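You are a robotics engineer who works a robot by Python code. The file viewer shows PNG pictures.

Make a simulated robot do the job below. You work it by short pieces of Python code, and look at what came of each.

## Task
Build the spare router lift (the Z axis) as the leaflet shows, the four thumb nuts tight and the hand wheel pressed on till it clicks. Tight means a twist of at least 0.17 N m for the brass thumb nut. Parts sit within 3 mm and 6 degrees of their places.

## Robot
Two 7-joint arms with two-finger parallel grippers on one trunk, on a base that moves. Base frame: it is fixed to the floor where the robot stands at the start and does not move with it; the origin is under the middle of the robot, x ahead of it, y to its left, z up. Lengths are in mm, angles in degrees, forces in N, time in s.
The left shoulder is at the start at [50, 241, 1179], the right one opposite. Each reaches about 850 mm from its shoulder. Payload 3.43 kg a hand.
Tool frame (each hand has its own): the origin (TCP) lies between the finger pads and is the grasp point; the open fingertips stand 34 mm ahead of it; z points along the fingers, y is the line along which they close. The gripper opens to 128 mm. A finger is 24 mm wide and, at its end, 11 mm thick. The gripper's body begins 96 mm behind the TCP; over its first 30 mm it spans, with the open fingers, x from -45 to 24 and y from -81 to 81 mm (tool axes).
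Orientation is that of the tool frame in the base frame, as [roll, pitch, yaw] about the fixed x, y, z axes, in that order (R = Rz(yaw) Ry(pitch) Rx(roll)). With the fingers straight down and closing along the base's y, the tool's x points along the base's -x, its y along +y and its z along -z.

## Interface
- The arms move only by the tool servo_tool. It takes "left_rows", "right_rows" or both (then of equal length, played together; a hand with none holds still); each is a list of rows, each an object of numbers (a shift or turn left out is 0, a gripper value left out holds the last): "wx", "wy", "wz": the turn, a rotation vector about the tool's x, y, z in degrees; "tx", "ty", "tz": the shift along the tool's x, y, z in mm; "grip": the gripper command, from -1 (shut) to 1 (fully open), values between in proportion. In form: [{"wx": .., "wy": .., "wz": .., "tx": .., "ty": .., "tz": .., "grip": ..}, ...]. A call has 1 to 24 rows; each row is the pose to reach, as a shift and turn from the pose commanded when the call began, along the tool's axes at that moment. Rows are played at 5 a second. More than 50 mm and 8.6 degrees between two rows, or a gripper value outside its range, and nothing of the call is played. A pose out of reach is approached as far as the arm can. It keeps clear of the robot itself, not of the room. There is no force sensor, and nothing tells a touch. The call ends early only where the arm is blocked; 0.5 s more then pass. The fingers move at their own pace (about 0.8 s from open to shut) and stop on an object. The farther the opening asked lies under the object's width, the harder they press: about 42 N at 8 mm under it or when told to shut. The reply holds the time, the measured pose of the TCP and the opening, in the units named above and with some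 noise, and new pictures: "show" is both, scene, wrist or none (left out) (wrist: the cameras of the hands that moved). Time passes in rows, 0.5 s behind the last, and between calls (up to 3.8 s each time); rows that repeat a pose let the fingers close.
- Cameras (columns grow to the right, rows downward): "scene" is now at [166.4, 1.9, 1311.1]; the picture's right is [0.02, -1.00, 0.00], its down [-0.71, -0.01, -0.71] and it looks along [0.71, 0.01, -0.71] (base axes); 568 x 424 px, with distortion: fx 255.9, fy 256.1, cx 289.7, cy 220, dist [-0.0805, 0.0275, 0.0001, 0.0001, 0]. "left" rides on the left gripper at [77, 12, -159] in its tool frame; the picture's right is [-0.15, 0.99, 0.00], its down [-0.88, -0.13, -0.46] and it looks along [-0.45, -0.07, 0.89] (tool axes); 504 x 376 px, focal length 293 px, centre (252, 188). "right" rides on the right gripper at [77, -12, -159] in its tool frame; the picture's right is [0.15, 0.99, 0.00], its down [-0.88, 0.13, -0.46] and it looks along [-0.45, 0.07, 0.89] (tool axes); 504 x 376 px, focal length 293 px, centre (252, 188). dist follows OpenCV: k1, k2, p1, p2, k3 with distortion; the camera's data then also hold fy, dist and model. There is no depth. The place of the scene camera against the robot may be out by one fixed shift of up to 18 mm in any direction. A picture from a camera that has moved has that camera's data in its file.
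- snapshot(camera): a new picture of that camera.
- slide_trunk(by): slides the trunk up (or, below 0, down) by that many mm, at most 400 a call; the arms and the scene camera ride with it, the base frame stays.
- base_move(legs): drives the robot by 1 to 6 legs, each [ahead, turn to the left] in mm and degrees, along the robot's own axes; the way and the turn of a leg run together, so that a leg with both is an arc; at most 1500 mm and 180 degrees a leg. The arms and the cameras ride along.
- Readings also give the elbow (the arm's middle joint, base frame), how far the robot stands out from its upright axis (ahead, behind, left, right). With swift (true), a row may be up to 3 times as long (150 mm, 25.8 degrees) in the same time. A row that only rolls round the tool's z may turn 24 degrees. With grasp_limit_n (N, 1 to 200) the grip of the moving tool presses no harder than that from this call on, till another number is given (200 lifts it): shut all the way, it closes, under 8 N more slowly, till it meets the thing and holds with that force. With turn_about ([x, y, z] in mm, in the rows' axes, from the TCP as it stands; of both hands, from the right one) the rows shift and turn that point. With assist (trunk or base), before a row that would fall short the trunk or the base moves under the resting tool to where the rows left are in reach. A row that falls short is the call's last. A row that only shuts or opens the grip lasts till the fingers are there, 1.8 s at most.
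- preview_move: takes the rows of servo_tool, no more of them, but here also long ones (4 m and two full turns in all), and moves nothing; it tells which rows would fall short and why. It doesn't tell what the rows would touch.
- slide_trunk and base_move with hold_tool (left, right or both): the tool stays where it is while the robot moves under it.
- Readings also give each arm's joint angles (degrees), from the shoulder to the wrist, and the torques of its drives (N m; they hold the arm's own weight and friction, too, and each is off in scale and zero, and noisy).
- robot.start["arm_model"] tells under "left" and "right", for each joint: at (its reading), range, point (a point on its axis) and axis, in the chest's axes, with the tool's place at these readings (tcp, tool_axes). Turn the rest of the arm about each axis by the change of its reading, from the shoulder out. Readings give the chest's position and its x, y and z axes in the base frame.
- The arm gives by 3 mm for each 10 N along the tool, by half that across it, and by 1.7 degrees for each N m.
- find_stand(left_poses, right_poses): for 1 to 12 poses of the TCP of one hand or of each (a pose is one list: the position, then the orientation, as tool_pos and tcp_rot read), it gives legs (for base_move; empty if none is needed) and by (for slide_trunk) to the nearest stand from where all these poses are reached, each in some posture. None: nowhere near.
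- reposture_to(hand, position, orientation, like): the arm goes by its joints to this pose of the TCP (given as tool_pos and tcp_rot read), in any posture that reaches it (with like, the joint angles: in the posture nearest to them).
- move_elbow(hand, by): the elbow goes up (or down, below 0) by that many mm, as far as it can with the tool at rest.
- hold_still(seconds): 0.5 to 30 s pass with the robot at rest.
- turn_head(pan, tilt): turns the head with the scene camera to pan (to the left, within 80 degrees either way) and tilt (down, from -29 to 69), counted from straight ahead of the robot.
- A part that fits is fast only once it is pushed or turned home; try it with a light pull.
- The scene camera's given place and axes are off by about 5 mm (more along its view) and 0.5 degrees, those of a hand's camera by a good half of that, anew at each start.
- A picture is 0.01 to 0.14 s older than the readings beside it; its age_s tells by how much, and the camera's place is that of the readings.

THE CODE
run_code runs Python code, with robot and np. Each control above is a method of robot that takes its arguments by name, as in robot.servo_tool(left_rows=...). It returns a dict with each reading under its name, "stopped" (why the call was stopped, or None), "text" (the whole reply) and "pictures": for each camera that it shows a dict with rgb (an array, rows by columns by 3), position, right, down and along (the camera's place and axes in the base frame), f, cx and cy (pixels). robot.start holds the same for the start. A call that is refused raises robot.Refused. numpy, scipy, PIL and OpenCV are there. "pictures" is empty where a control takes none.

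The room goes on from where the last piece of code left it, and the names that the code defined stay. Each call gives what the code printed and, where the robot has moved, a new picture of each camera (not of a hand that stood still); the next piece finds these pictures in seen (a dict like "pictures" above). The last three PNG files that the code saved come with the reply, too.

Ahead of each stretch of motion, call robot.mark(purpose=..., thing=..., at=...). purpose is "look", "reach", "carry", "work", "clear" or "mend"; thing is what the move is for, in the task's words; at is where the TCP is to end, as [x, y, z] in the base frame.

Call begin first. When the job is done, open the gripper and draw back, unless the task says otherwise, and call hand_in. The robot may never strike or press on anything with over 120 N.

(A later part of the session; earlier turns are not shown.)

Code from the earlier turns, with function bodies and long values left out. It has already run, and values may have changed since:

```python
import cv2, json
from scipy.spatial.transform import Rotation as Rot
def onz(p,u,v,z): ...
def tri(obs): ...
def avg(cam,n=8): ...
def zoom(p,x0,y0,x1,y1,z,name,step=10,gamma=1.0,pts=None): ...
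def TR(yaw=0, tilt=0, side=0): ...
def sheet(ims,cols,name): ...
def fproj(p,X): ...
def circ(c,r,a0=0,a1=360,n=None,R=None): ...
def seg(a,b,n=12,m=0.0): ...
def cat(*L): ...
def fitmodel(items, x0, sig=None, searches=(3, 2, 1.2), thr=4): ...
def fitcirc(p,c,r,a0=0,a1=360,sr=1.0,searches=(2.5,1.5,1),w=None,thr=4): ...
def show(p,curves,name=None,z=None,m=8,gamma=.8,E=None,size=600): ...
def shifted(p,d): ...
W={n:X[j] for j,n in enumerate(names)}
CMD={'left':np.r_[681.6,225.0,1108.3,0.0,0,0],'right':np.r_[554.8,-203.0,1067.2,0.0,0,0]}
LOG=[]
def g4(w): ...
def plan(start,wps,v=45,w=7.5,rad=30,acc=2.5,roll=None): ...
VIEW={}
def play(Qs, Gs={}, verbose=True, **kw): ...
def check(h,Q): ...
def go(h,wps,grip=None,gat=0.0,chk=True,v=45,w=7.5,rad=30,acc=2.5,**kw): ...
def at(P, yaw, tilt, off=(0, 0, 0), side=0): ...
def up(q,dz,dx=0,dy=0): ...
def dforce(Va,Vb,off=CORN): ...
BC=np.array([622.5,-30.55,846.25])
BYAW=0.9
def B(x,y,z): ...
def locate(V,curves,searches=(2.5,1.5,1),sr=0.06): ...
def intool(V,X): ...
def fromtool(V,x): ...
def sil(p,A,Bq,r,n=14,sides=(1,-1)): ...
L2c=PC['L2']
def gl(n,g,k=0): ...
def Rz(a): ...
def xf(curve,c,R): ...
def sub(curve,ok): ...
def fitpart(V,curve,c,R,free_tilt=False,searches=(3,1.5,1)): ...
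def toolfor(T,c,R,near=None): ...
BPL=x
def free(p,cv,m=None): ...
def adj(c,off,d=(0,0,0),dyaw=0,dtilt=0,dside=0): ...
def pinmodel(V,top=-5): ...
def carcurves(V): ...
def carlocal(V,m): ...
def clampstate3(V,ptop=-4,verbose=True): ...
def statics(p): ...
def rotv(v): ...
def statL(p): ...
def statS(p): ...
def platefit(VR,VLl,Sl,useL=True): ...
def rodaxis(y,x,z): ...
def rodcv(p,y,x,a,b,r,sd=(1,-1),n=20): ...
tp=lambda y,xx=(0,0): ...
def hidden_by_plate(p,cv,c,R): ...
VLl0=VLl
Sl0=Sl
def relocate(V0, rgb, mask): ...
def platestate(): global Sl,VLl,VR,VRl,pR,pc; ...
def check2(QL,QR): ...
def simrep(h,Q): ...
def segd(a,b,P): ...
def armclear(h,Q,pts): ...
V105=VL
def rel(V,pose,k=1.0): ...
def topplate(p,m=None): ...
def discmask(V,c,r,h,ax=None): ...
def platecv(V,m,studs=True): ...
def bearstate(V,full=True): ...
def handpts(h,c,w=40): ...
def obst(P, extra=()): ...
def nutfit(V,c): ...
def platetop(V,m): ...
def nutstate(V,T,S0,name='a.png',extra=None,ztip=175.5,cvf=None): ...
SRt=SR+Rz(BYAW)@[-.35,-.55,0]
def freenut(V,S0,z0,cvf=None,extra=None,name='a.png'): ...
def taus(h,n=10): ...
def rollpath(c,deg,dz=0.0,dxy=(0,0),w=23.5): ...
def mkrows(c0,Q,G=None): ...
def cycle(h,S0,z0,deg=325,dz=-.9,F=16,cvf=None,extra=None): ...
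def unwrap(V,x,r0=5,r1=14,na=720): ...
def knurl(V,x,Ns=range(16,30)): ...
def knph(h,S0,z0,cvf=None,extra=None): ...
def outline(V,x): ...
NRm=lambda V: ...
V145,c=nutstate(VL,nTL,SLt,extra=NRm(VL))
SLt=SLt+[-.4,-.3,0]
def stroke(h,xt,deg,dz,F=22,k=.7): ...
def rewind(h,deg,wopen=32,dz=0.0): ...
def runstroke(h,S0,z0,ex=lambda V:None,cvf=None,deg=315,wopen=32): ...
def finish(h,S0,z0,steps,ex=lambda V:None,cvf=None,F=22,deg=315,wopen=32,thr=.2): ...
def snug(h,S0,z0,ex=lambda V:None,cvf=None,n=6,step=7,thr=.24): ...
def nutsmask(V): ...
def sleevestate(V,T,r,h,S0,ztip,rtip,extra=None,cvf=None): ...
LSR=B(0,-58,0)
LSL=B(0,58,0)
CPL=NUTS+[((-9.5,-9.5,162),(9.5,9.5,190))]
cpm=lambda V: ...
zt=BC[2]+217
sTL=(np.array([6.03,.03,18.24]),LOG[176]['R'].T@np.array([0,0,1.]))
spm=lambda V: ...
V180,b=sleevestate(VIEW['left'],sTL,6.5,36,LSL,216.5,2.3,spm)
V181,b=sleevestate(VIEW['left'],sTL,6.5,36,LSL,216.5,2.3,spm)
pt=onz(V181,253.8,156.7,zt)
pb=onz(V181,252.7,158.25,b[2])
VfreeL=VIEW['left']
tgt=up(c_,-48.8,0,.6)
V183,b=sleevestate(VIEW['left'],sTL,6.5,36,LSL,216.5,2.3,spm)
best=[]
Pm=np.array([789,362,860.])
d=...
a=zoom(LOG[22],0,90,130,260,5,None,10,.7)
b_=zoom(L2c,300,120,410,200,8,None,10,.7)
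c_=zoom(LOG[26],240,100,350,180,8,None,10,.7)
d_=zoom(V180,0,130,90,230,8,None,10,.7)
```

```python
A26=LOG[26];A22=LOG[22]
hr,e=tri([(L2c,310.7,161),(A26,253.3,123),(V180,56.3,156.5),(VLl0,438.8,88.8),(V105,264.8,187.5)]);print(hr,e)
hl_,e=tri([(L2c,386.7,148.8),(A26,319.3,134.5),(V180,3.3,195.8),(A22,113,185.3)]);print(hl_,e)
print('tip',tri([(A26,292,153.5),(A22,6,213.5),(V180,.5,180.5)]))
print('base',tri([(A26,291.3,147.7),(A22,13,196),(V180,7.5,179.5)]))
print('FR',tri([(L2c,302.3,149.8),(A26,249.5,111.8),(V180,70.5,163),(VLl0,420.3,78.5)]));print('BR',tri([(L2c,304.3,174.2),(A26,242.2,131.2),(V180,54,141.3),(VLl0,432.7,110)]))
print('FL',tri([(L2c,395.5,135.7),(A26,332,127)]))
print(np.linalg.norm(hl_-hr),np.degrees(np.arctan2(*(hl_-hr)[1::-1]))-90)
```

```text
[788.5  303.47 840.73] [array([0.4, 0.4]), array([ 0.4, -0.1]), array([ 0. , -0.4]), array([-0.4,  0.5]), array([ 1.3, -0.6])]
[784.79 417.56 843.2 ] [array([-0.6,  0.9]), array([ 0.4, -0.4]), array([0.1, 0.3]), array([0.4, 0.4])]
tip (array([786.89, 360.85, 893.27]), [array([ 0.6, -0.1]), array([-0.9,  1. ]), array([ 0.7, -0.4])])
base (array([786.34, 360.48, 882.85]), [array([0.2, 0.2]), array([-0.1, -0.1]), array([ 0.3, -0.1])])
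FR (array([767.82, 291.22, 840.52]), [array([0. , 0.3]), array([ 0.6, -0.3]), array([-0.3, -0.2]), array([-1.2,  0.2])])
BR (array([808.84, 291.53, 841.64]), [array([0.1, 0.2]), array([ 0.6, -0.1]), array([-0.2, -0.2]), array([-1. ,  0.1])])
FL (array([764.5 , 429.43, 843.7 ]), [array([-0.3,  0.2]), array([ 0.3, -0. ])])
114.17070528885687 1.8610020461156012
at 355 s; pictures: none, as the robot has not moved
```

```python
Mc=np.array([786.5,360.8,883.])
c0=CMD['left']
for yw,tl in ((91.5,-15),(91.5,-8),(91.5,0),(271.5,-15)):
    h_=at(Mc+[0,0,30],yw,tl,(0,0,34));Q=plan(c0,[up(c0,65),up(h_,130,-30,-60),h_,up(h_,-50)],rad=[25,80,1],w=8)
    print(yw,tl,len(Q),end=' ');simrep('left',Q)
q=VIEW['left']['q']
for nm in ('nutB','nutC'):
    for yw,tl in ((120,0),(200,0),(260,0),(90,10),(270,-12),(60,12)):
        h_=at(np.r_[W[nm][:2],817],yw,tl,(0,0,34));Q=plan(c0,[up(c0,65),up(h_,200,0,-40),h_],rad=[25,80],w=8)
        print(nm,yw,tl,end=' ');simrep('left',Q)
```

```text
91.5 -15 16 left q end [ 86.  31. -97.  26. -69.  84. -95.] qmin [  86.   25. -103.   26.  -80.   72.  -95.] qmax [123.  44. -96. 108. -68.  94.  57.] err 0.01 elbow end [ 490.  383. 1157.] max|y| 441.0
91.5 -8 16 left q end [  88.   32. -100.   34.  -74.   82.  -88.] qmin [  88.   25. -103.   34.  -80.   72.  -88.] qmax [123.  40. -97. 108. -70.  95.  57.] err 0.01 elbow end [ 487.  389. 1166.] max|y| 426.0
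91.5 0 16 left q end [  90.   31. -104.   40.  -79.   81.  -80.] qmin [  90.   25. -104.   40.  -80.   72.  -80.] qmax [123.  36. -98. 108. -70.  97.  57.] err 0.0 elbow end [ 490.  384. 1175.] max|y| 409.0
271.5 -15 22 left q end [  97.   23. -125.   45.  -76.   78.  110.] qmin [  97.   23. -125.   45.  -80.   72.   55.] qmax [ 126.   27. -100.  108.  -73.   93.  115.] err 0.0 elbow end [ 504.  349. 1203.] max|y| 366.0
nutB 120 0 left q end [  96.   66. -115.   90.  -87.   71.  -37.] qmin [  96.   25. -115.   90.  -87.   71.  -37.] qmax [123.  67. -99. 108. -71.  95.  57.] err 0.0 elbow end [ 356.  517. 1185.] max|y| 520.0
nutB 200 0 left q end [ 102.   65. -123.   90.  -84.   68.   42.] qmin [ 102.   25. -123.   90.  -84.   68.   42.] qmax [ 125.   66. -100.  108.  -73.   92.   57.] err 0.0 elbow end [ 360.  515. 1198.] max|y| 517.0
nutB 260 0 left q end [ 107.   63. -130.   90.  -82.   65.  102.] qmin [ 107.   25. -130.   90.  -82.   65.   55.] qmax [ 128.   65. -100.  108.  -72.   91.  106.] err 0.0 elbow end [ 364.  511. 1209.] max|y| 515.0
nutB 90 10 left q end [  96.   62. -116.   94.  -97.   75.  -56.] qmin [  96.   25. -116.   94.  -97.   72.  -56.] qmax [123.  63. -98. 108. -69. 100.  57.] err 0.0 elbow end [ 374.  508. 1186.] max|y| 510.0
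nutB 270 -12 left q end [ 108.   57. -134.   95.  -92.   68.  126.] qmin [ 108.   25. -134.   95.  -92.   68.   55.] qmax [ 131.   58. -100.  110.  -74.   92.  126.] err 0.0 elbow end [ 390.  493. 1222.] max|y| 497.0
nutB 60 12 left q end [  95.   67. -114.  101. -104.   72.  -82.] qmin [  95.   25. -114.   99. -104.   72.  -82.] qmax [123.  68. -97. 108. -68. 100.  57.] err 0.0 elbow end [ 352.  520. 1182.] max|y| 521.0
nutC 120 0 left q end [  90.   46. -110.   59.  -80.   73.  -48.] qmin [  90.   25. -110.   59.  -80.   72.  -48.] qmax [123.  47. -99. 108. -71.  93.  57.] err 0.0 elbow end [ 445.  449. 1171.] max|y| 454.0
nutC 200 0 left q end [  93.   45. -116.   59.  -75.   71.   32.] qmin [  93.   25. -116.   59.  -80.   71.   32.] qmax [ 124.   46. -100.  108.  -73.   90.   57.] err 0.0 elbow end [ 448.  446. 1182.] max|y| 450.0
nutC 260 0 left q end [  96.   44. -122.   59.  -71.   68.   91.] qmin [  96.   25. -122.   59.  -80.   68.   55.] qmax [ 125.   45. -100.  108.  -69.   90.   96.] err 0.0 elbow end [ 450.  442. 1191.] max|y| 447.0
nutC 90 10 left q end [  91.   43. -112.   64.  -89.   75.  -68.] qmin [  91.   25. -112.   64.  -89.   72.  -68.] qmax [123.  44. -98. 108. -70.  98.  57.] err 0.0 elbow end [ 455.  438. 1175.] max|y| 441.0
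nutC 270 -12 left q end [  98.   39. -127.   65.  -81.   69.  114.] qmin [  98.   25. -127.   65.  -81.   69.   55.] qmax [ 126.   40. -100.  108.  -74.   89.  115.] err 0.0 elbow end [ 465.  423. 1203.] max|y| 426.0
nutC 60 12 left q end [  91.   48. -111.   74.  -96.   70.  -91.] qmin [  91.   25. -111.   74.  -96.   70.  -91.] qmax [123.  49. -97. 108. -69.  98.  57.] err 0.0 elbow end [ 435.  459. 1176.] max|y| 462.0
at 355 s; pictures: none, as the robot has not moved
```

```python
hL=at(Mc+[0,0,22],91.5,-10,(0,0,34))
QL=plan(c0,[up(c0,62),up(hL,130,-25,-50),hL],rad=[25,90],w=8,v=42);assert check('left',QL)
robot.mark(purpose='clear',thing='spacer',at=list(up(c0,62)[:3]))
robot.servo_tool(left_rows=[{'grip':g4(24)}],grasp_limit_n=200)
robot.mark(purpose='reach',thing='motor plate',at=list(hL[:3]))
play({'left':QL},{'left':gl(len(QL),g4(60),6)})
VL=VIEW['left'];V184=VL
zoom(VL,190,60,320,260,6,'a.png',10,.7)
```

```text
left #184 t 359.5 cmd [786.35 366.7  938.48  91.5  -10.     0.  ] dev [-1.05  0.1  -0.68] [-1.2  -0.48 -0.86] [ 0.17 -0.06 -0.16] w 59.8 
   q [ 91.7  34.1 -98.   36.2 -73.4  86.3 -87. ] tau [16.05  0.65  5.41 -0.41  0.08 -0.11  0.04] elb [481.9, 396.7, 1184.6] chest [164.5, -0.5, 1179.0]
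at 359 s; pictures: scene, left, a.png
```

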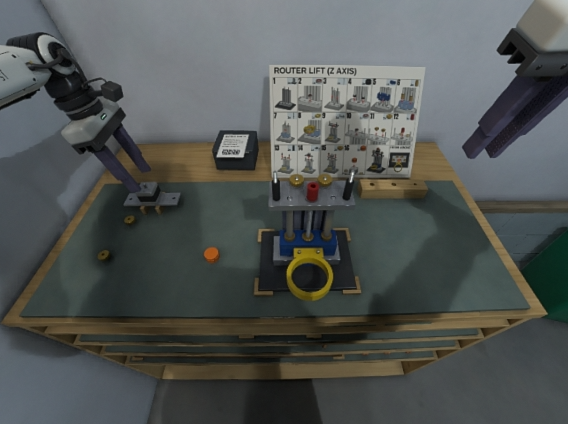

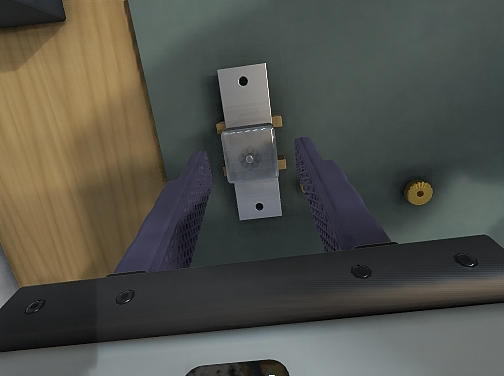

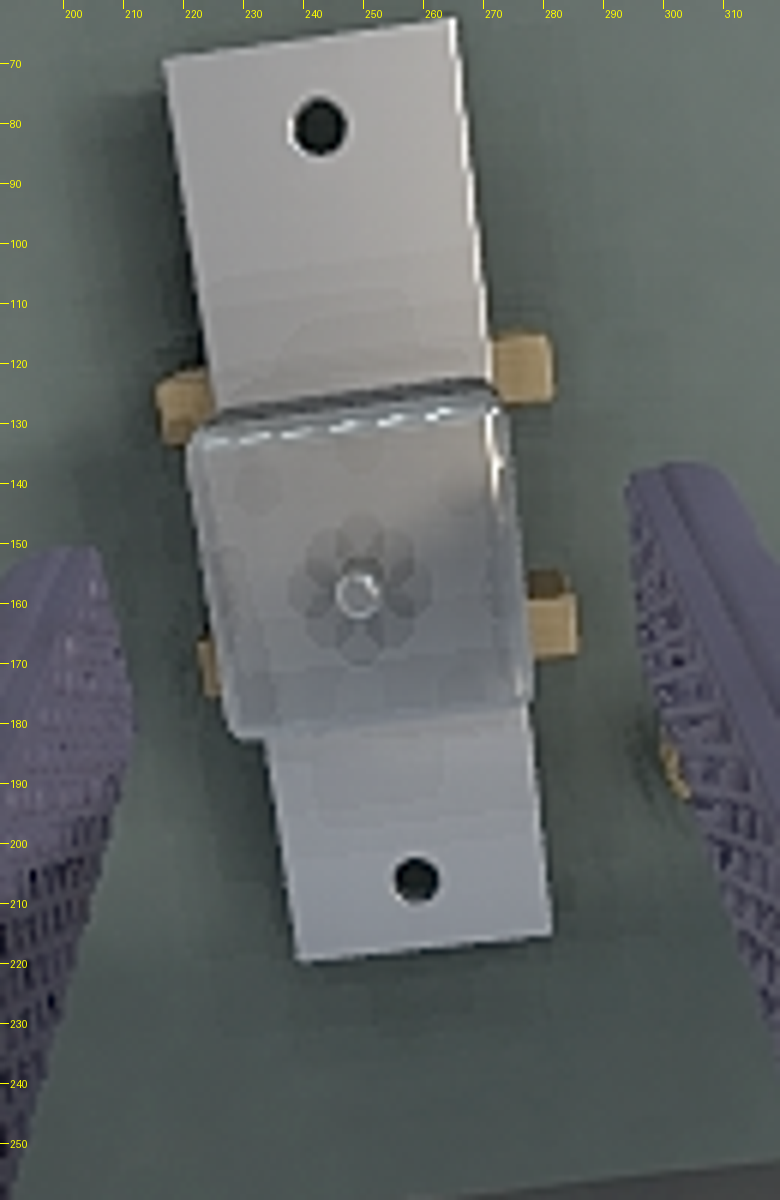

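```python
def mplate(L,w,rh,ymin=26):
    return cat(seg([-w+2,L,0],[w-2,L,0],16),seg([-w+2,-L,0],[w-2,-L,0],16),*[seg([sx*w,sy*ymin_,0],[sx*w,sy*(L-2),0],16) for sx in(1,-1) for sy,ymin_ in((1,40),(-1,26))],circ([0,58,0],rh,n=24),circ([0,-58,0],rh,n=24))
x,i=fitmodel([(VL,lambda x:xf(mplate(x[4],x[5],x[6]),x[:3],Rz(x[3])))],[786.5,361,842,1.5,70,21,3.6],[4,4,4,3,2,2,.5],(4,2,1,.8));print(x,i['mad'],i['sd'])
mc=x[:3];myaw=x[3];ML,MW,MH=x[4:]
def mtop(a,z): return cat(seg([-a+5,a,z],[a-5,a,z],14),seg([a,-a+5,z],[a,a-5,z],14),seg([-a,-a+5,z],[-a,a-5,z],14))
y,i=fitmodel([(VL,lambda y:xf(mtop(y[0],y[1]),mc+[y[2],y[3],0],Rz(myaw)))],[21,39,0,0],[1,4,.2,.2],(3,1.5,1));print(y,i['mad'],i['sd'])
z,i=fitmodel([(VL,lambda z:circ(mc+[0,0,z[0]],z[1],n=20))],[53,3],[5,.5],(1.5,1,.8),thr=2);print(z,i['mad'])
show(VL,[xf(mplate(ML,MW,MH),mc,Rz(myaw)),xf(mtop(y[0],y[1]),mc,Rz(myaw)),circ(mc+[0,0,z[0]],z[1],n=10)],'a.png',size=1100)
print(fitcirc(VL,W['nutB'],3.2,sr=.3)[:2])
ims=[]
for V in (A22,A26):
    ims.append(show(V,[xf(cat(mtop(21,38),seg([-21,21,0],[-21,21,38],8),circ([0,0,38],3,n=10),circ([0,0,52],3,n=10),seg([-21,-70,0],[-21,70,0],20),seg([-21,-70,-5],[-21,70,-5],20)),mc,Rz(myaw))],size=800))
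sheet(ims,2,'b.png')
```

```text
[787.69 362.   839.47   0.78  69.98  20.99   3.74] 0.11 [0.03 0.05 0.27 0.03 0.09 0.04 0.04]
[21.24 36.12  0.13 -0.08] 0.1 [0.12 1.1  0.07 0.19]
[52.26  2.85] 0.15
(array([627.12, 427.72, 826.91]), np.float64(3.226347760270896))
at 359 s; pictures: a.png, b.png
```

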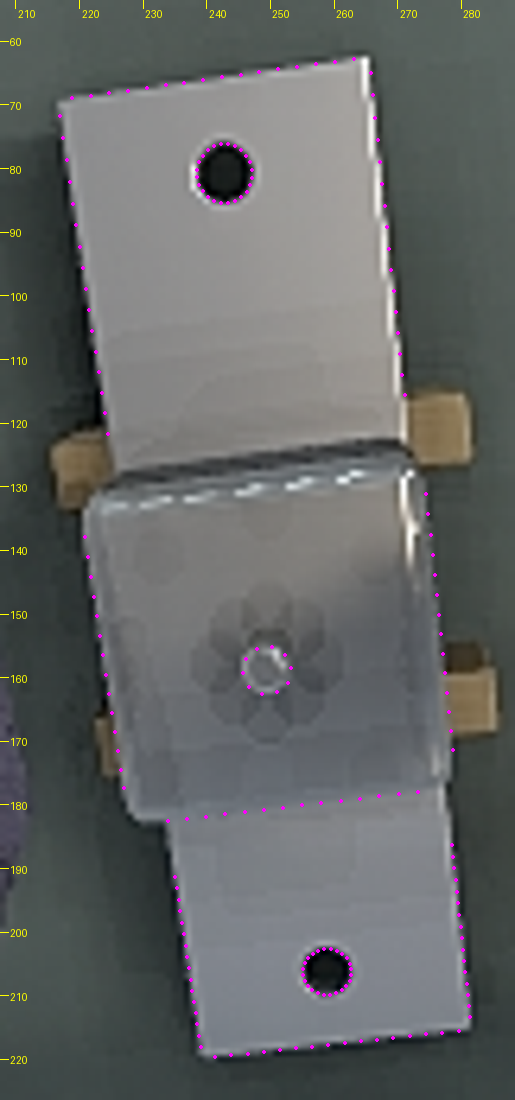

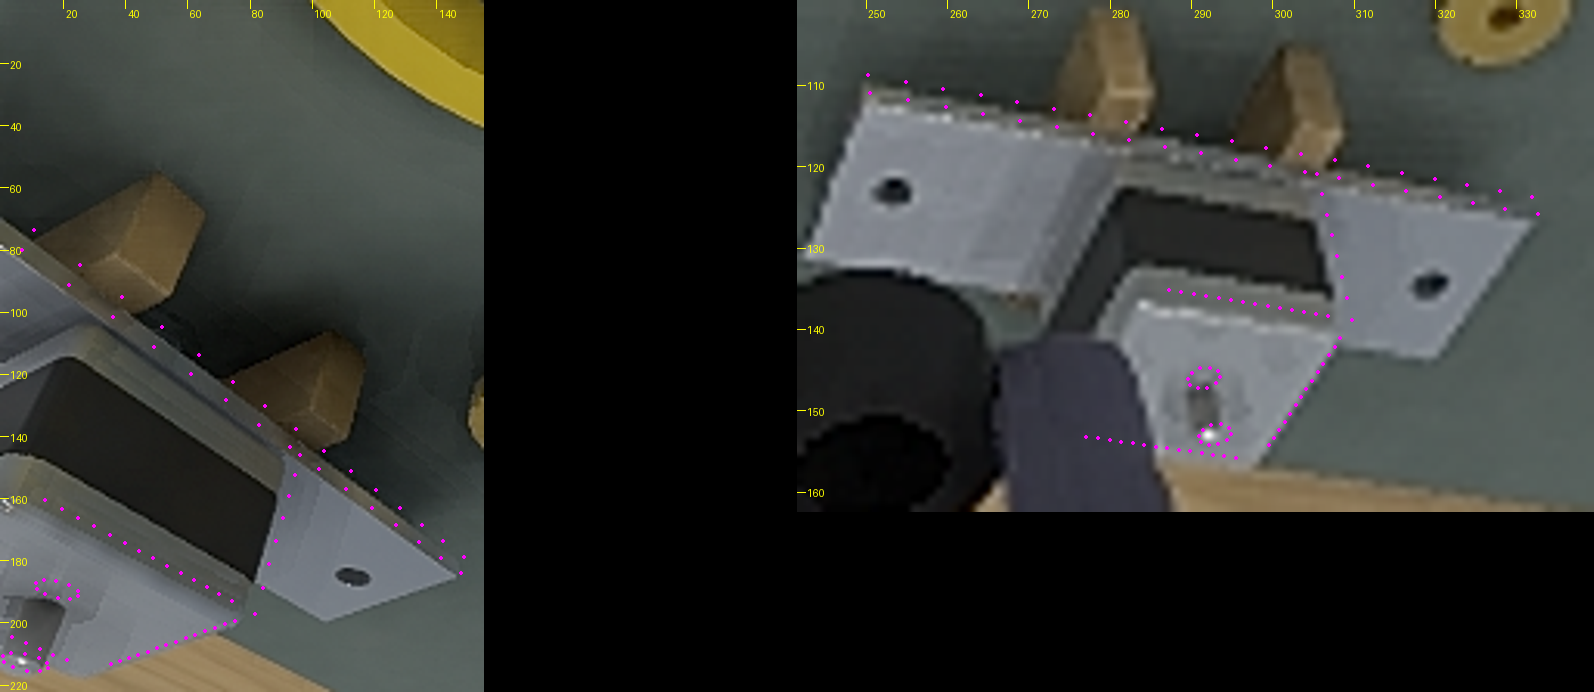

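```python
g=rel(VL,at(np.r_[mc[:2],860.5],90+myaw-.17,-10,(0,0,34)));g[5]+=.1
Q=plan(CMD['left'],[g],v=14);Q=np.vstack([Q,Q[-1:],Q[-1:]])
play({'left':Q},{'left':gl(len(Q),-1,len(Q)-1)},grasp_limit_n=200)
VL=VIEW['left'];V185=VL
MPM=mplate(70,21,3.74)
def mfit(V,c,R,tilt=False):
    return fitpart(V,MPM,c,R,tilt,(2.5,1.2,.8))
c_,R_,cv=mfit(VL,mc,Rz(myaw));mT=(intool(VL,c_),VL['R'].T@R_);print(mT)
show(VL,[cv],'a.png',size=1000)
c0=CMD['left'];hov=toolfor(mT,B(0,0,217+4+10),Rz(BYAW),near=90);print(hov)
QL=plan(c0,[up(c0,150,0,-5),up(hov,45,25,120),up(hov,32,0,0),hov],rad=[80,70,15],v=38)
def mpts(q):
    P=np.array([[x,y,z] for x in(-21,21) for y in np.linspace(-70,70,15) for z in(-4,)]+[[0,0,-26]],float);Rt=TR(*q[3:]);return (P@mT[1].T+mT[0])@Rt.T+q[:3]
print(len(QL),check('left',QL),[round(obst(mpts(q),CPL)) for q in QL]);simrep('left',QL)
```

```text
left #185 t 362.3 cmd [788.75 368.1  894.76  90.61 -10.     0.1 ] dev [-1.65  0.2  -0.66] [-1.49  1.33 -0.56] [ 0.17 -0.05  0.31] w 41.5 
   q [ 86.8  30.9 -97.6  29.6 -73.2  83.7 -91.9] tau [16.03  0.69  4.99 -0.71 -0.04 -0.01  0.06] elb [491.1, 382.6, 1158.5] chest [164.6, -0.5, 1179.0]
part [786.94 362.03 839.99] [ 0.   -0.   -0.02] mad 0.11 144 sd [0.03 0.03 0.11 0.01 0.01 0.03]
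(array([-2.73, -0.07, 54.52]), array([[ 0.  , -0.98,  0.17],
       [-1.  ,  0.  ,  0.01],
       [-0.01, -0.17, -0.98]]))
[ 622.72  -23.72 1131.41   90.92  -10.05    0.41]
19 True [285, 284, 283, 273, 254, 228, 196, 164, 135, 110, 87, 60, 45, 48, 33, 31, 42, 22, 15]
left q end [115.  11. -91.  77. -62.  90. -22.] qmin [ 88.  11. -98.  29. -74.  84. -92.] qmax [118.  36. -90.  77. -61.  99. -22.] err 0.0 elbow end [ 492.  282. 1310.] max|y| 409.0
at 362 s; pictures: scene, left, a.png
```

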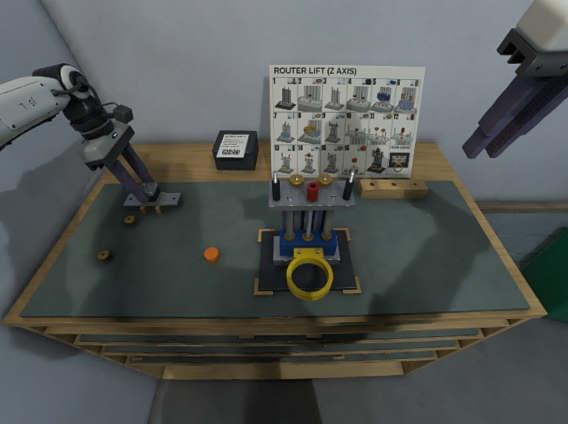

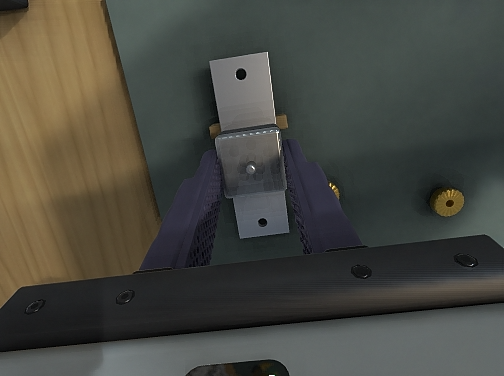

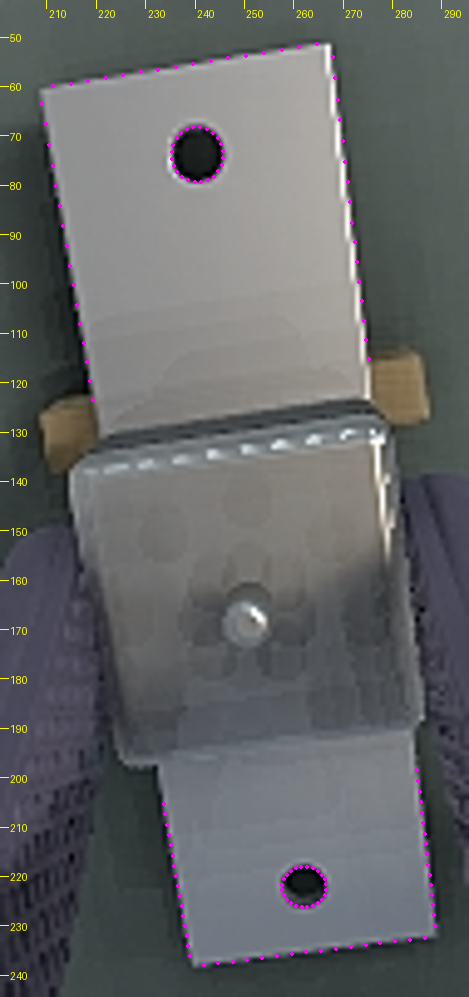

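```python
hov=adj(hov,mT[0],dside=-.25)
QL=plan(c0,[up(c0,150,0,-5),up(hov,45,25,120),up(hov,34,0,0),hov],rad=[80,70,15],v=38)
robot.mark(purpose='carry',thing='motor plate',at=list(hov[:3]))
play({'left':QL})
def motorstate(V,zt=216.5):
    c=fromtool(V,mT[0]);R=V['R']@mT[1]
    m=np.zeros((376,504),np.uint8)
    for P in (np.array([[x,y,z] for x in(-21,21) for y in(-70,70) for z in(0,-4)],float),np.array([[x,y,z] for x in(-21,21) for y in(-21,21) for z in(0,40)],float)):
        cv2.fillConvexPoly(m,cv2.convexHull(fproj(V,P@R.T+c).round().astype(np.int32)),1)
    m=cv2.dilate(m,np.ones((5,5),np.uint8))>0
    cv=platetop(V,m|nutsmask(V))
    nu=free(V,cat(circ(SRt+[0,0,175.6],11.9,n=30),circ(SLt+[0,0,175.6],11.9,n=30)),m)
    return m,cv,nu,c,R
VL=VIEW['left'];m,cv,nu,c_,R_=motorstate(VL)
show(VL,[cv,nu,xf(MPM,c_,R_),circ(LSL+[0,0,216.5],2.3,n=10),circ(LSR+[0,0,216.5],2.3,n=10)],'a.png',size=1300,m=30)
```

```text
left #186 t 366.5 cmd [ 622.48  -23.72 1131.41   90.92  -10.05    0.16] dev [-1.28 -0.08  0.69] [-0.03  0.47 -0.02] [-0.21  0.11  0.27] w 41.5 
   q [116.   11.8 -92.4  78.  -61.5  88.9 -21.5] tau [14.4   2.49 10.34 -2.27  0.09 -0.32 -0.11] elb [491.8, 282.9, 1313.8] chest [164.2, -0.4, 1179.4]
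at 367 s; pictures: scene, left, a.png
```

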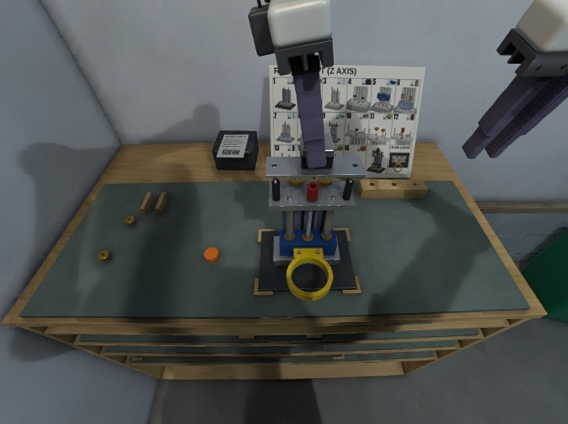

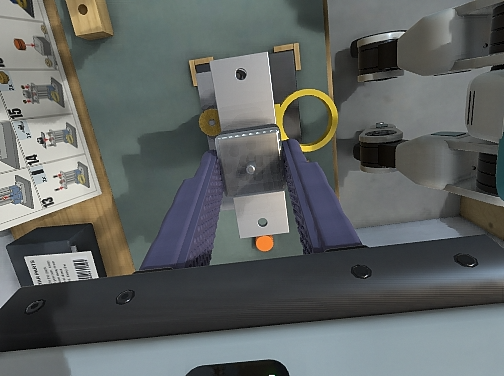

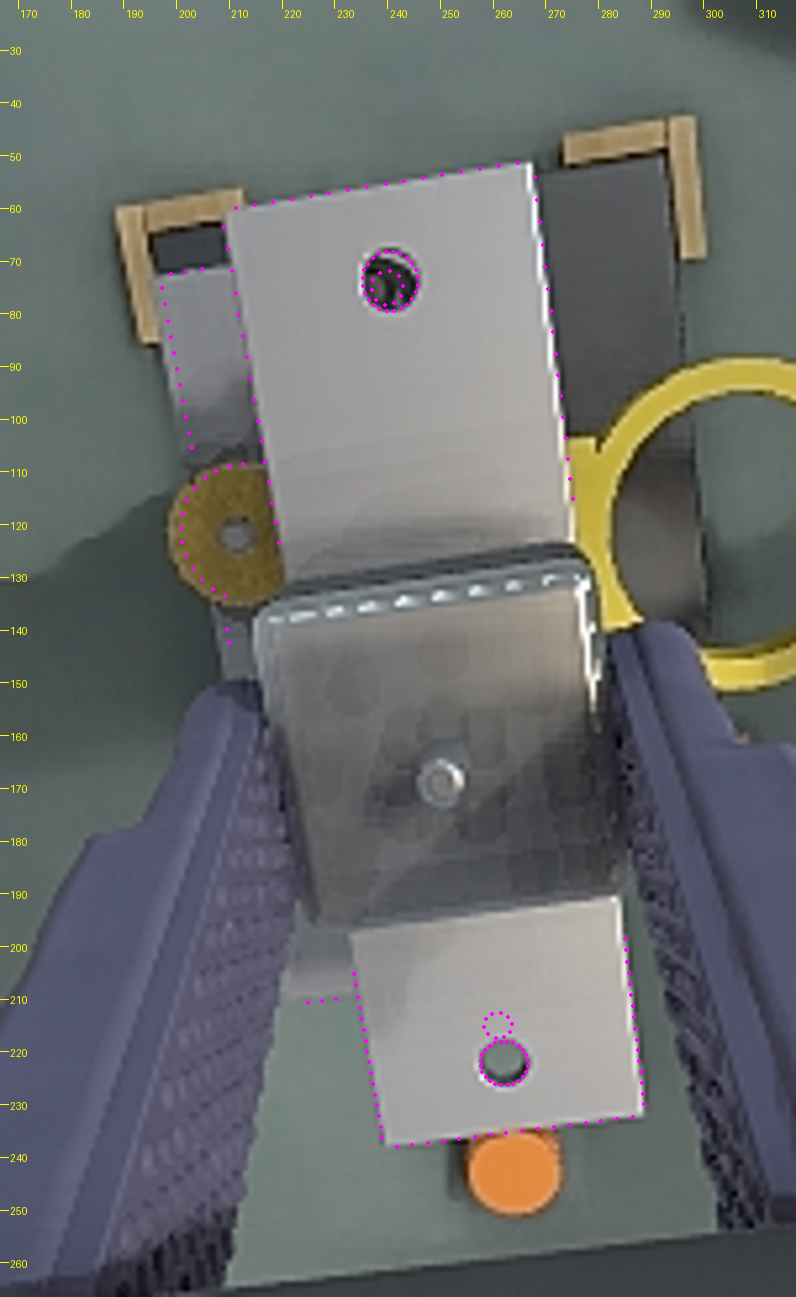

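```python
def mstate(V):
    m,cv,nu,c,R=motorstate(V)
    bp=free(V,cat(seg(B(BPL[0],-80,BPL[3]),B(BPL[0],-55,BPL[3]),8),seg(B(-68,BPL[2],BPL[3]),B(-45,BPL[2],BPL[3]),8)),m)
    Vl=locate(V,[cv,nu,bp],(3.5,1.5,1),sr=.07)
    c,R,cvm=fitpart(Vl,MPM,fromtool(Vl,mT[0]),Vl['R']@mT[1],True,(2,1,.8))
    print('motor in B',(c-BC)@Rz(BYAW),Rot.from_matrix(Rz(-BYAW)@R).as_rotvec(degrees=True))
    for s,S0 in((1,LSL),(-1,LSR)): print(' hole bottom - stud',(c+R@[0,58*s,-4]-S0)@Rz(BYAW))
    a=show(Vl,[cv,nu,bp,cvm],size=900,m=10)
    ims=[show(Vl,[circ(S0+[0,0,216.5],2.3,n=10),circ(c+R@[0,58*s,0],3.74,n=8)],size=440,m=4,gamma=.6) for s,S0 in((-1,LSR),(1,LSL))]
    a.save('a.png');sheet(ims,2,'b.png');return Vl,c,R
V186,c_,R_=mstate(VL)
S=avg('scene',8);Sl=relocate(Sl0,S['rgb'],(250,225,365,300))
show(Sl,[xf(mplate(70,21,3.74),c_,R_),circ(LSL+[0,0,198],6.5,n=10),circ(LSR+[0,0,198],6.5,n=10),circ(B(0,0,190),9.5,n=12)],'c.png',size=1200)
```

```text
locate [-1.54 -0.13 -4.54  0.07 -0.04 -0.01] mad 0.18 n 46 sd [0.43 0.33 0.83]
part [ 620.15  -30.18 1072.22] [0.46 1.11 0.08] mad 0.19 142 sd [0.03 0.07 0.2  0.28 0.57 0.03]
motor in B [ -2.35   0.41 225.97] [ 0.66  1.08 -0.14]
 hole bottom - stud [ -2.27   0.45 222.63]
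 hole bottom - stud [ -2.57   0.46 221.31]
img shift [-0.14  0.31]
at 367 s; pictures: a.png, b.png, c.png
```

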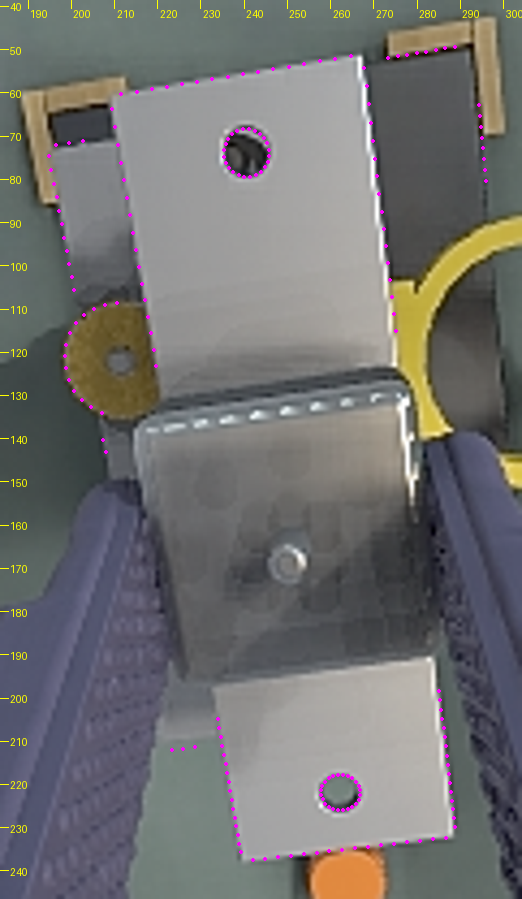

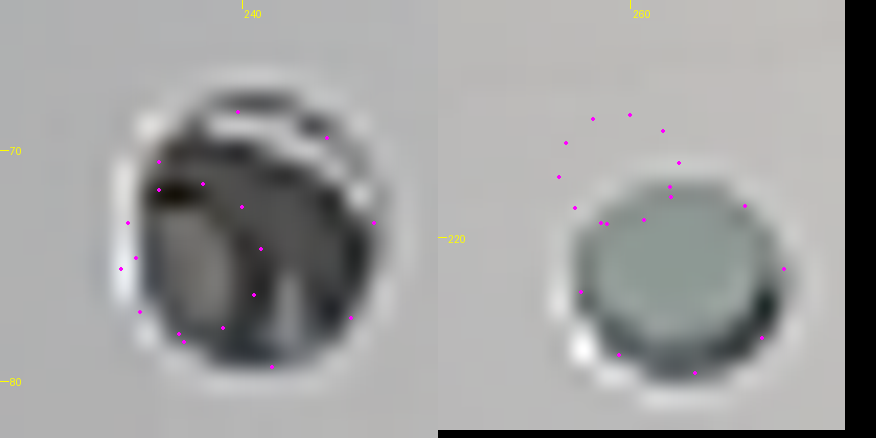

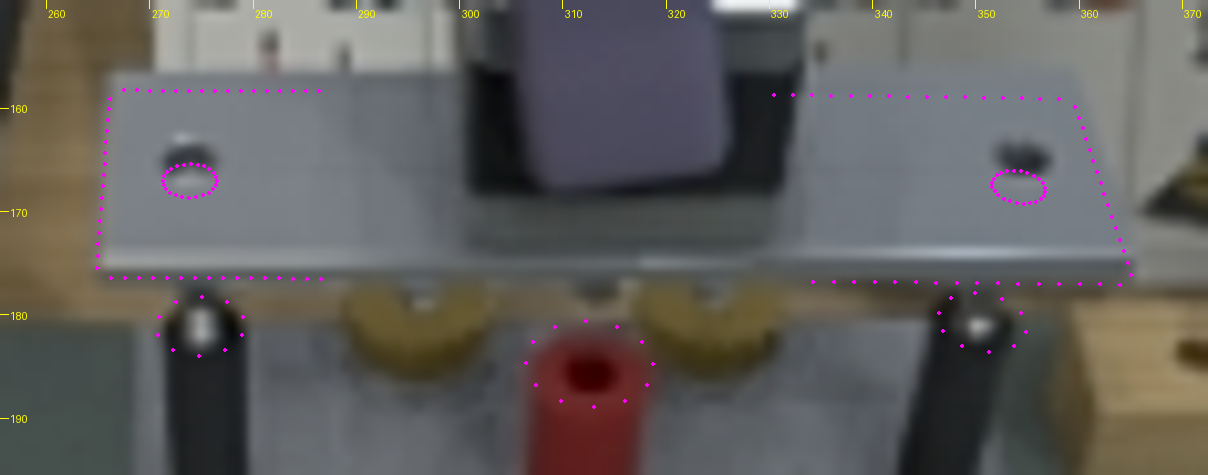

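```python
MPS=cat(seg([-21,68,0],[-21,-68,0],40),seg([-21,68,-4],[-21,-68,-4],30),seg([-19,70,0],[19,70,0],10),seg([-19,-70,0],[19,-70,0],10),seg([21,66,0],[21,30,0],10),circ([0,58,0],3.74,n=12),circ([0,-58,0],3.74,n=12))
TPS=xf(cat(seg([-17,68,0],[-17,-68,0],40),seg([-17,68,-12],[-17,46,-12],8),seg([-17,-68,-12],[-17,-46,-12],8),seg([-15,70,0],[20,70,0],10),seg([-15,-70,0],[20,-70,0],10),circ([0,36,0],4.25,n=12),circ([0,-36,0],4.25,n=12)),B(0,0,162),Rz(BYAW))
def mstate(V):
    m,cv,nu,c,R=motorstate(V)
    Sn=dict(Sl0);Sn['rgb']=avg('scene',8)['rgb']
    Sn=locate(Sn,[TPS,sub(statS(Sn),statS(Sn)[0][:,2]<BC[2]+140),sil(Sn,LSL+[0,0,166],LSL+[0,0,194],6.5,8),sil(Sn,LSR+[0,0,166],LSR+[0,0,194],6.5,8)],sr=.1)
    c,R,_=fitpart(V,MPM,c,R,False,(2,1,.8));T=(intool(V,c),V['R'].T@R)
    def pose(x): Vx=shifted(V,x);return fromtool(Vx,T[0]),Vx['R']@T[1]
    x,i=fitmodel([((lambda x:shifted(V,x)),lambda x:cat(cv,nu)),(Sn,lambda x:xf(MPS,*pose(x)))],[-1.5,0,1,0,0,0],[2,2,1.5,.1,.1,.15],(2,1.2,1));print(x,i['mad'],i['sd'])
    Vl=shifted(V,x);c,R=pose(x)
    print('motor in B',(c-BC)@Rz(BYAW),Rot.from_matrix(Rz(-BYAW)@R).as_rotvec(degrees=True))
    for s,S0 in((1,LSL),(-1,LSR)): print(' hole bottom - stud',(c+R@[0,58*s,-4]-S0)@Rz(BYAW))
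    ims=[show(Vl,[circ(S0+[0,0,216.5],2.3,n=10),circ(c+R@[0,58*s,0],3.74,n=8)],size=440,m=4,gamma=.6) for s,S0 in((-1,LSR),(1,LSL))]
    show(Vl,[cv,nu],'a.png',size=700,m=10);sheet(ims,2,'b.png');show(Sn,[xf(MPS,c,R),TPS],'c.png',size=1100);return Vl,c,R
V186,c_,R_=mstate(VL)
```

```text
locate [-1.35 -1.8   1.04  0.16 -0.18  0.07] mad 0.2 n 243 sd [0.5  0.47 0.33]
part [ 621.46  -30.22 1076.98] [0.   0.   0.06] mad 0.18 142 sd [0.03 0.04 0.12 0.01 0.01 0.03]
[-2.16 -0.78  0.88  0.08  0.03  0.39] 0.28 [0.45 0.33 0.15 0.07 0.08 0.09]
motor in B [ -3.6   -0.01 231.67] [0.19 0.05 0.24]
 hole bottom - stud [ -3.85   0.   227.86]
 hole bottom - stud [ -3.36   0.   227.47]
at 367 s; pictures: a.png, b.png, c.png
```

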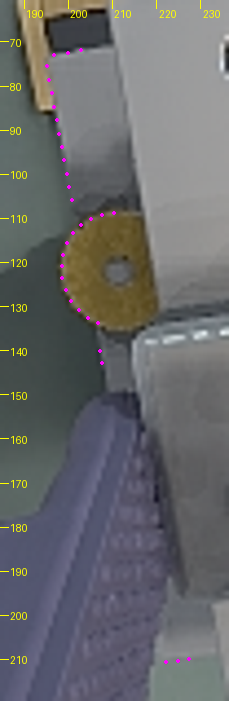

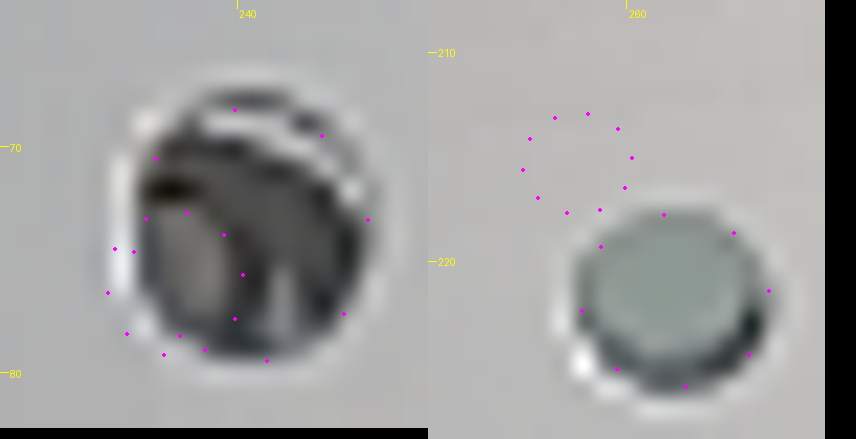

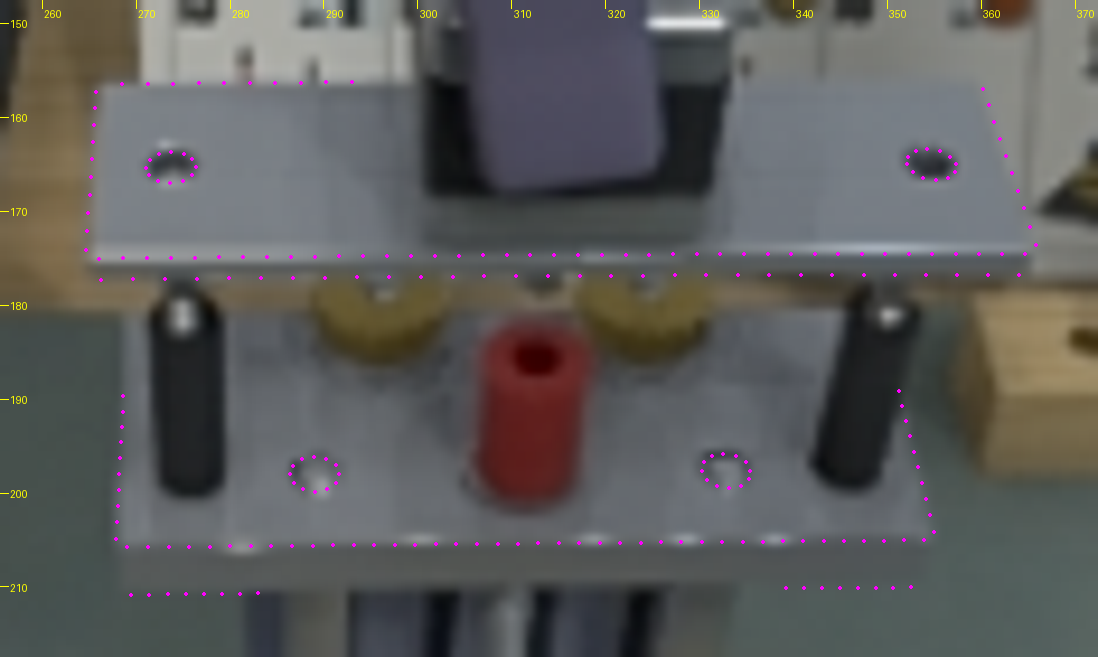

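```python
go('left',adj(CMD['left'],mT[0],(3.3,-.3,-8.6),dyaw=-.1),v=5)
V187,c_,R_=mstate(VIEW['left'])
```

```text
left #187 t 367.8 cmd [ 625.79  -24.02 1122.81   90.82  -10.05    0.16] dev [-1.49  0.62  0.99] [-0.23  2.56 -0.5 ] [-0.07  0.13  0.28] w 41.5 
   q [115.1  11.9 -92.8  78.  -62.2  88.2 -21.9] tau [14.26  1.76 10.33 -2.63  0.05 -0.39 -0.01] elb [493.2, 285.0, 1307.7] chest [164.3, -0.2, 1179.4]
locate [-1.44 -1.43  0.97  0.14 -0.19  0.06] mad 0.19 n 239 sd [0.49 0.47 0.33]
part [ 624.55  -29.15 1068.45] [0.   0.   0.03] mad 0.15 144 sd [0.03 0.04 0.12 0.01 0.01 0.03]
[-1.19 -0.69  0.66  0.03  0.05  0.04] 0.29 [0.45 0.34 0.16 0.07 0.09 0.08]
motor in B [  0.65   0.81 222.87] [ 0.16  0.08 -0.11]
 hole bottom - stud [  0.76   0.82 219.03]
 hole bottom - stud [  0.53   0.83 218.71]
at 368 s; pictures: scene, left, a.png, b.png, c.png
```

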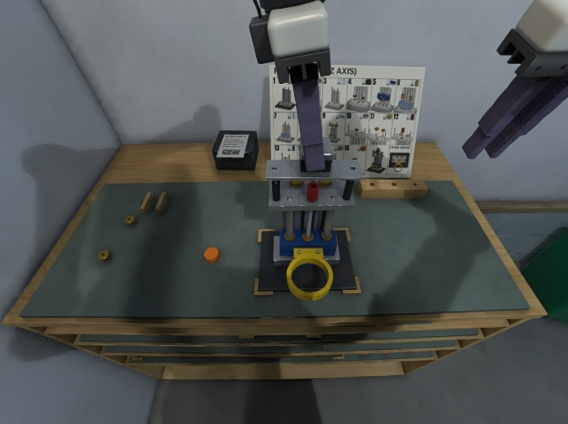

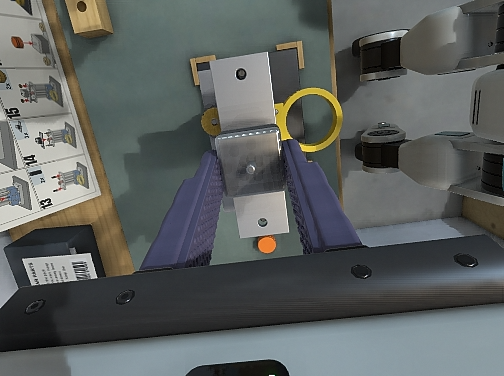

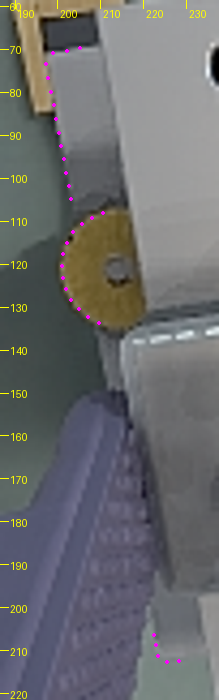

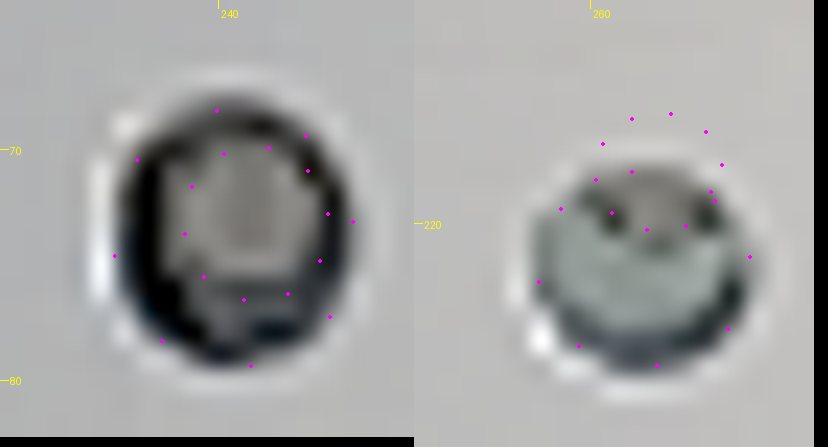

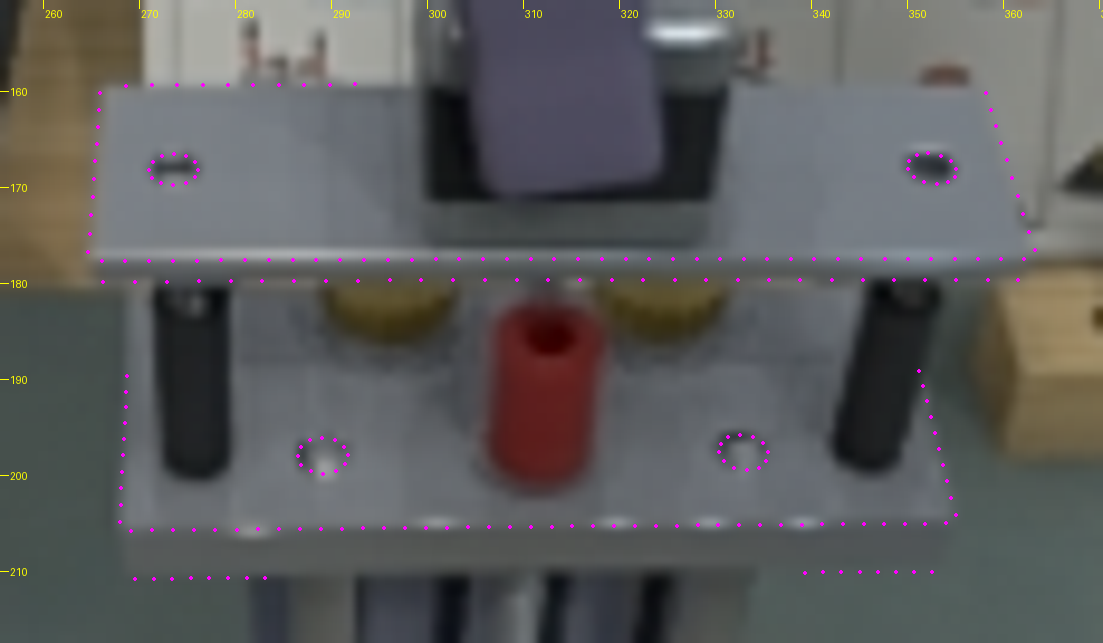

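```python
VfreeL=VIEW['left'];c0=CMD['left']
go('left',[up(c0,-1.5,-.2,-.8),up(c0,-8,-.2,-.8)],v=2.5,rad=1)
V188,c_,R_=mstate(VIEW['left']);print(dforce(VfreeL,VIEW['left'],mT[0]))
```

```text
left #188 t 369.1 cmd [ 625.59  -24.82 1114.81   90.82  -10.05    0.16] dev [-0.69  0.82  0.19] [-0.36 -0.08  1.04] [-0.11  0.14  0.2 ] w 41.5 
   q [114.5  11.8 -93.2  78.6 -62.8  87.4 -21.6] tau [14.37  2.43 10.47 -2.61  0.05 -0.37 -0.04] elb [495.4, 282.7, 1302.3] chest [164.2, -0.3, 1179.4]
locate [-1.5  -1.58  1.14  0.14 -0.18  0.08] mad 0.2 n 241 sd [0.5  0.47 0.33]
part [ 624.75  -31.13 1060.74] [0.   0.   0.03] mad 0.2 144 sd [0.03 0.04 0.12 0.01 0.01 0.03]
[-1.93 -0.8   1.12  0.14 -0.02  0.07] 0.14 [0.43 0.35 0.15 0.07 0.08 0.08]
motor in B [  0.33  -0.81 215.71] [ 0.29 -0.07 -0.1 ]
 hole bottom - stud [  0.44  -0.79 212.  ]
 hole bottom - stud [  0.23  -0.79 211.43]
(array([ 0.01, -0.22, -0.61]), array([-0.34]))
at 369 s; pictures: scene, left, a.png, b.png, c.png
```

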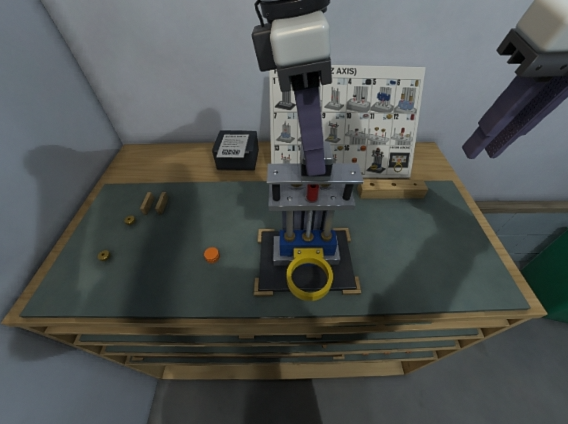

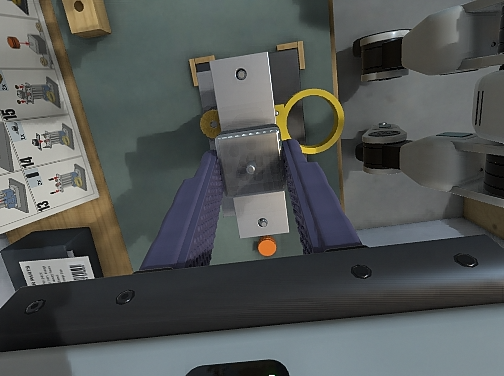

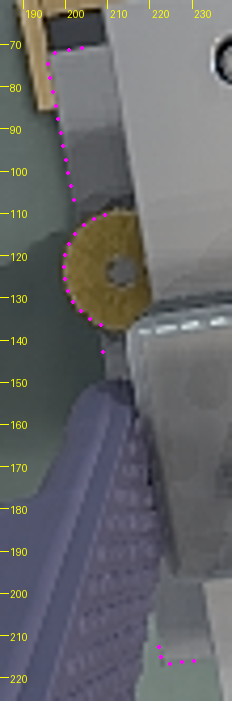

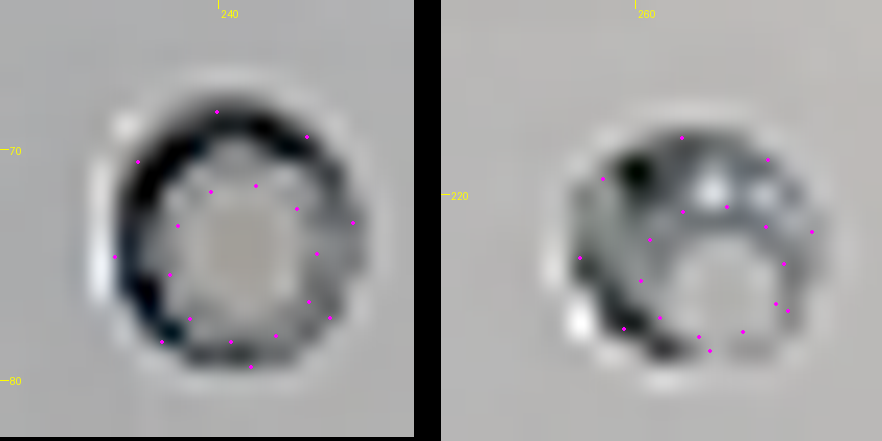

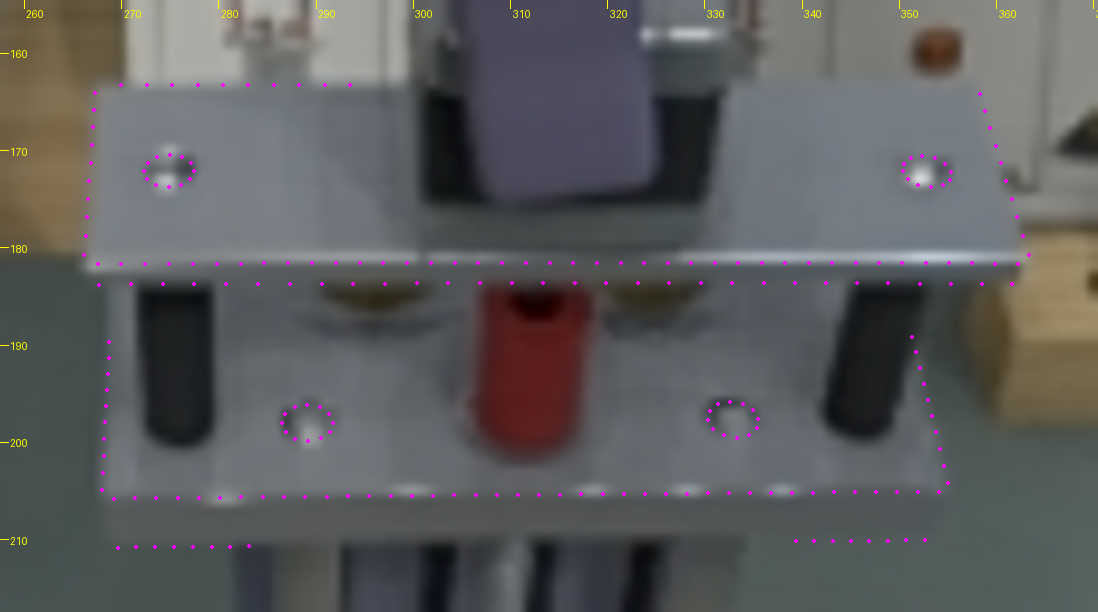

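```python
import inspect
robot.mark(purpose='carry',thing='motor plate',at=[625.3,-24.4,1101.1])
go('left',[up(CMD['left'],-2,-.3,.4),up(CMD['left'],-11.5,-.3,.4)],v=5,acc=1.0,rad=1)
print(dforce(VfreeL,VIEW['left'],mT[0]))
r=mstate(VIEW['left'])
```

```text
left #189 t 370.2 cmd [ 625.29  -24.42 1103.31   90.82  -10.05    0.16] dev [-0.89  1.72 10.29] [-1.4   1.91 11.11] [ 0.1  -0.52 -0.34] w 41.5 
   q [115.3  12.4 -94.4  79.5 -62.1  85.9 -21.7] tau [ 7.73  0.47  3.55 -0.62 -0.16 -0.22 -0.05] elb [493.7, 288.4, 1307.1] chest [162.7, 0.7, 1177.0]
(array([-0.83,  1.99, 18.55]), array([15.96]))
locate [-2.46 -0.88 -0.71  0.16 -0.19 -0.04] mad 0.19 n 237 sd [0.5  0.47 0.32]
part [ 624.39  -29.92 1059.33] [0.   0.   0.02] mad 0.19 142 sd [0.03 0.04 0.12 0.01 0.01 0.03]
[-1.27 -0.7   0.85  0.07  0.02 -0.05] 0.28 [0.45 0.37 0.16 0.08 0.09 0.08]
motor in B [  0.59   0.21 213.98] [-0.44 -0.57  0.07]
 hole bottom - stud [  0.56   0.17 209.53]
 hole bottom - stud [  0.7    0.18 210.43]
at 370 s; pictures: scene, a.png, b.png, c.png
```

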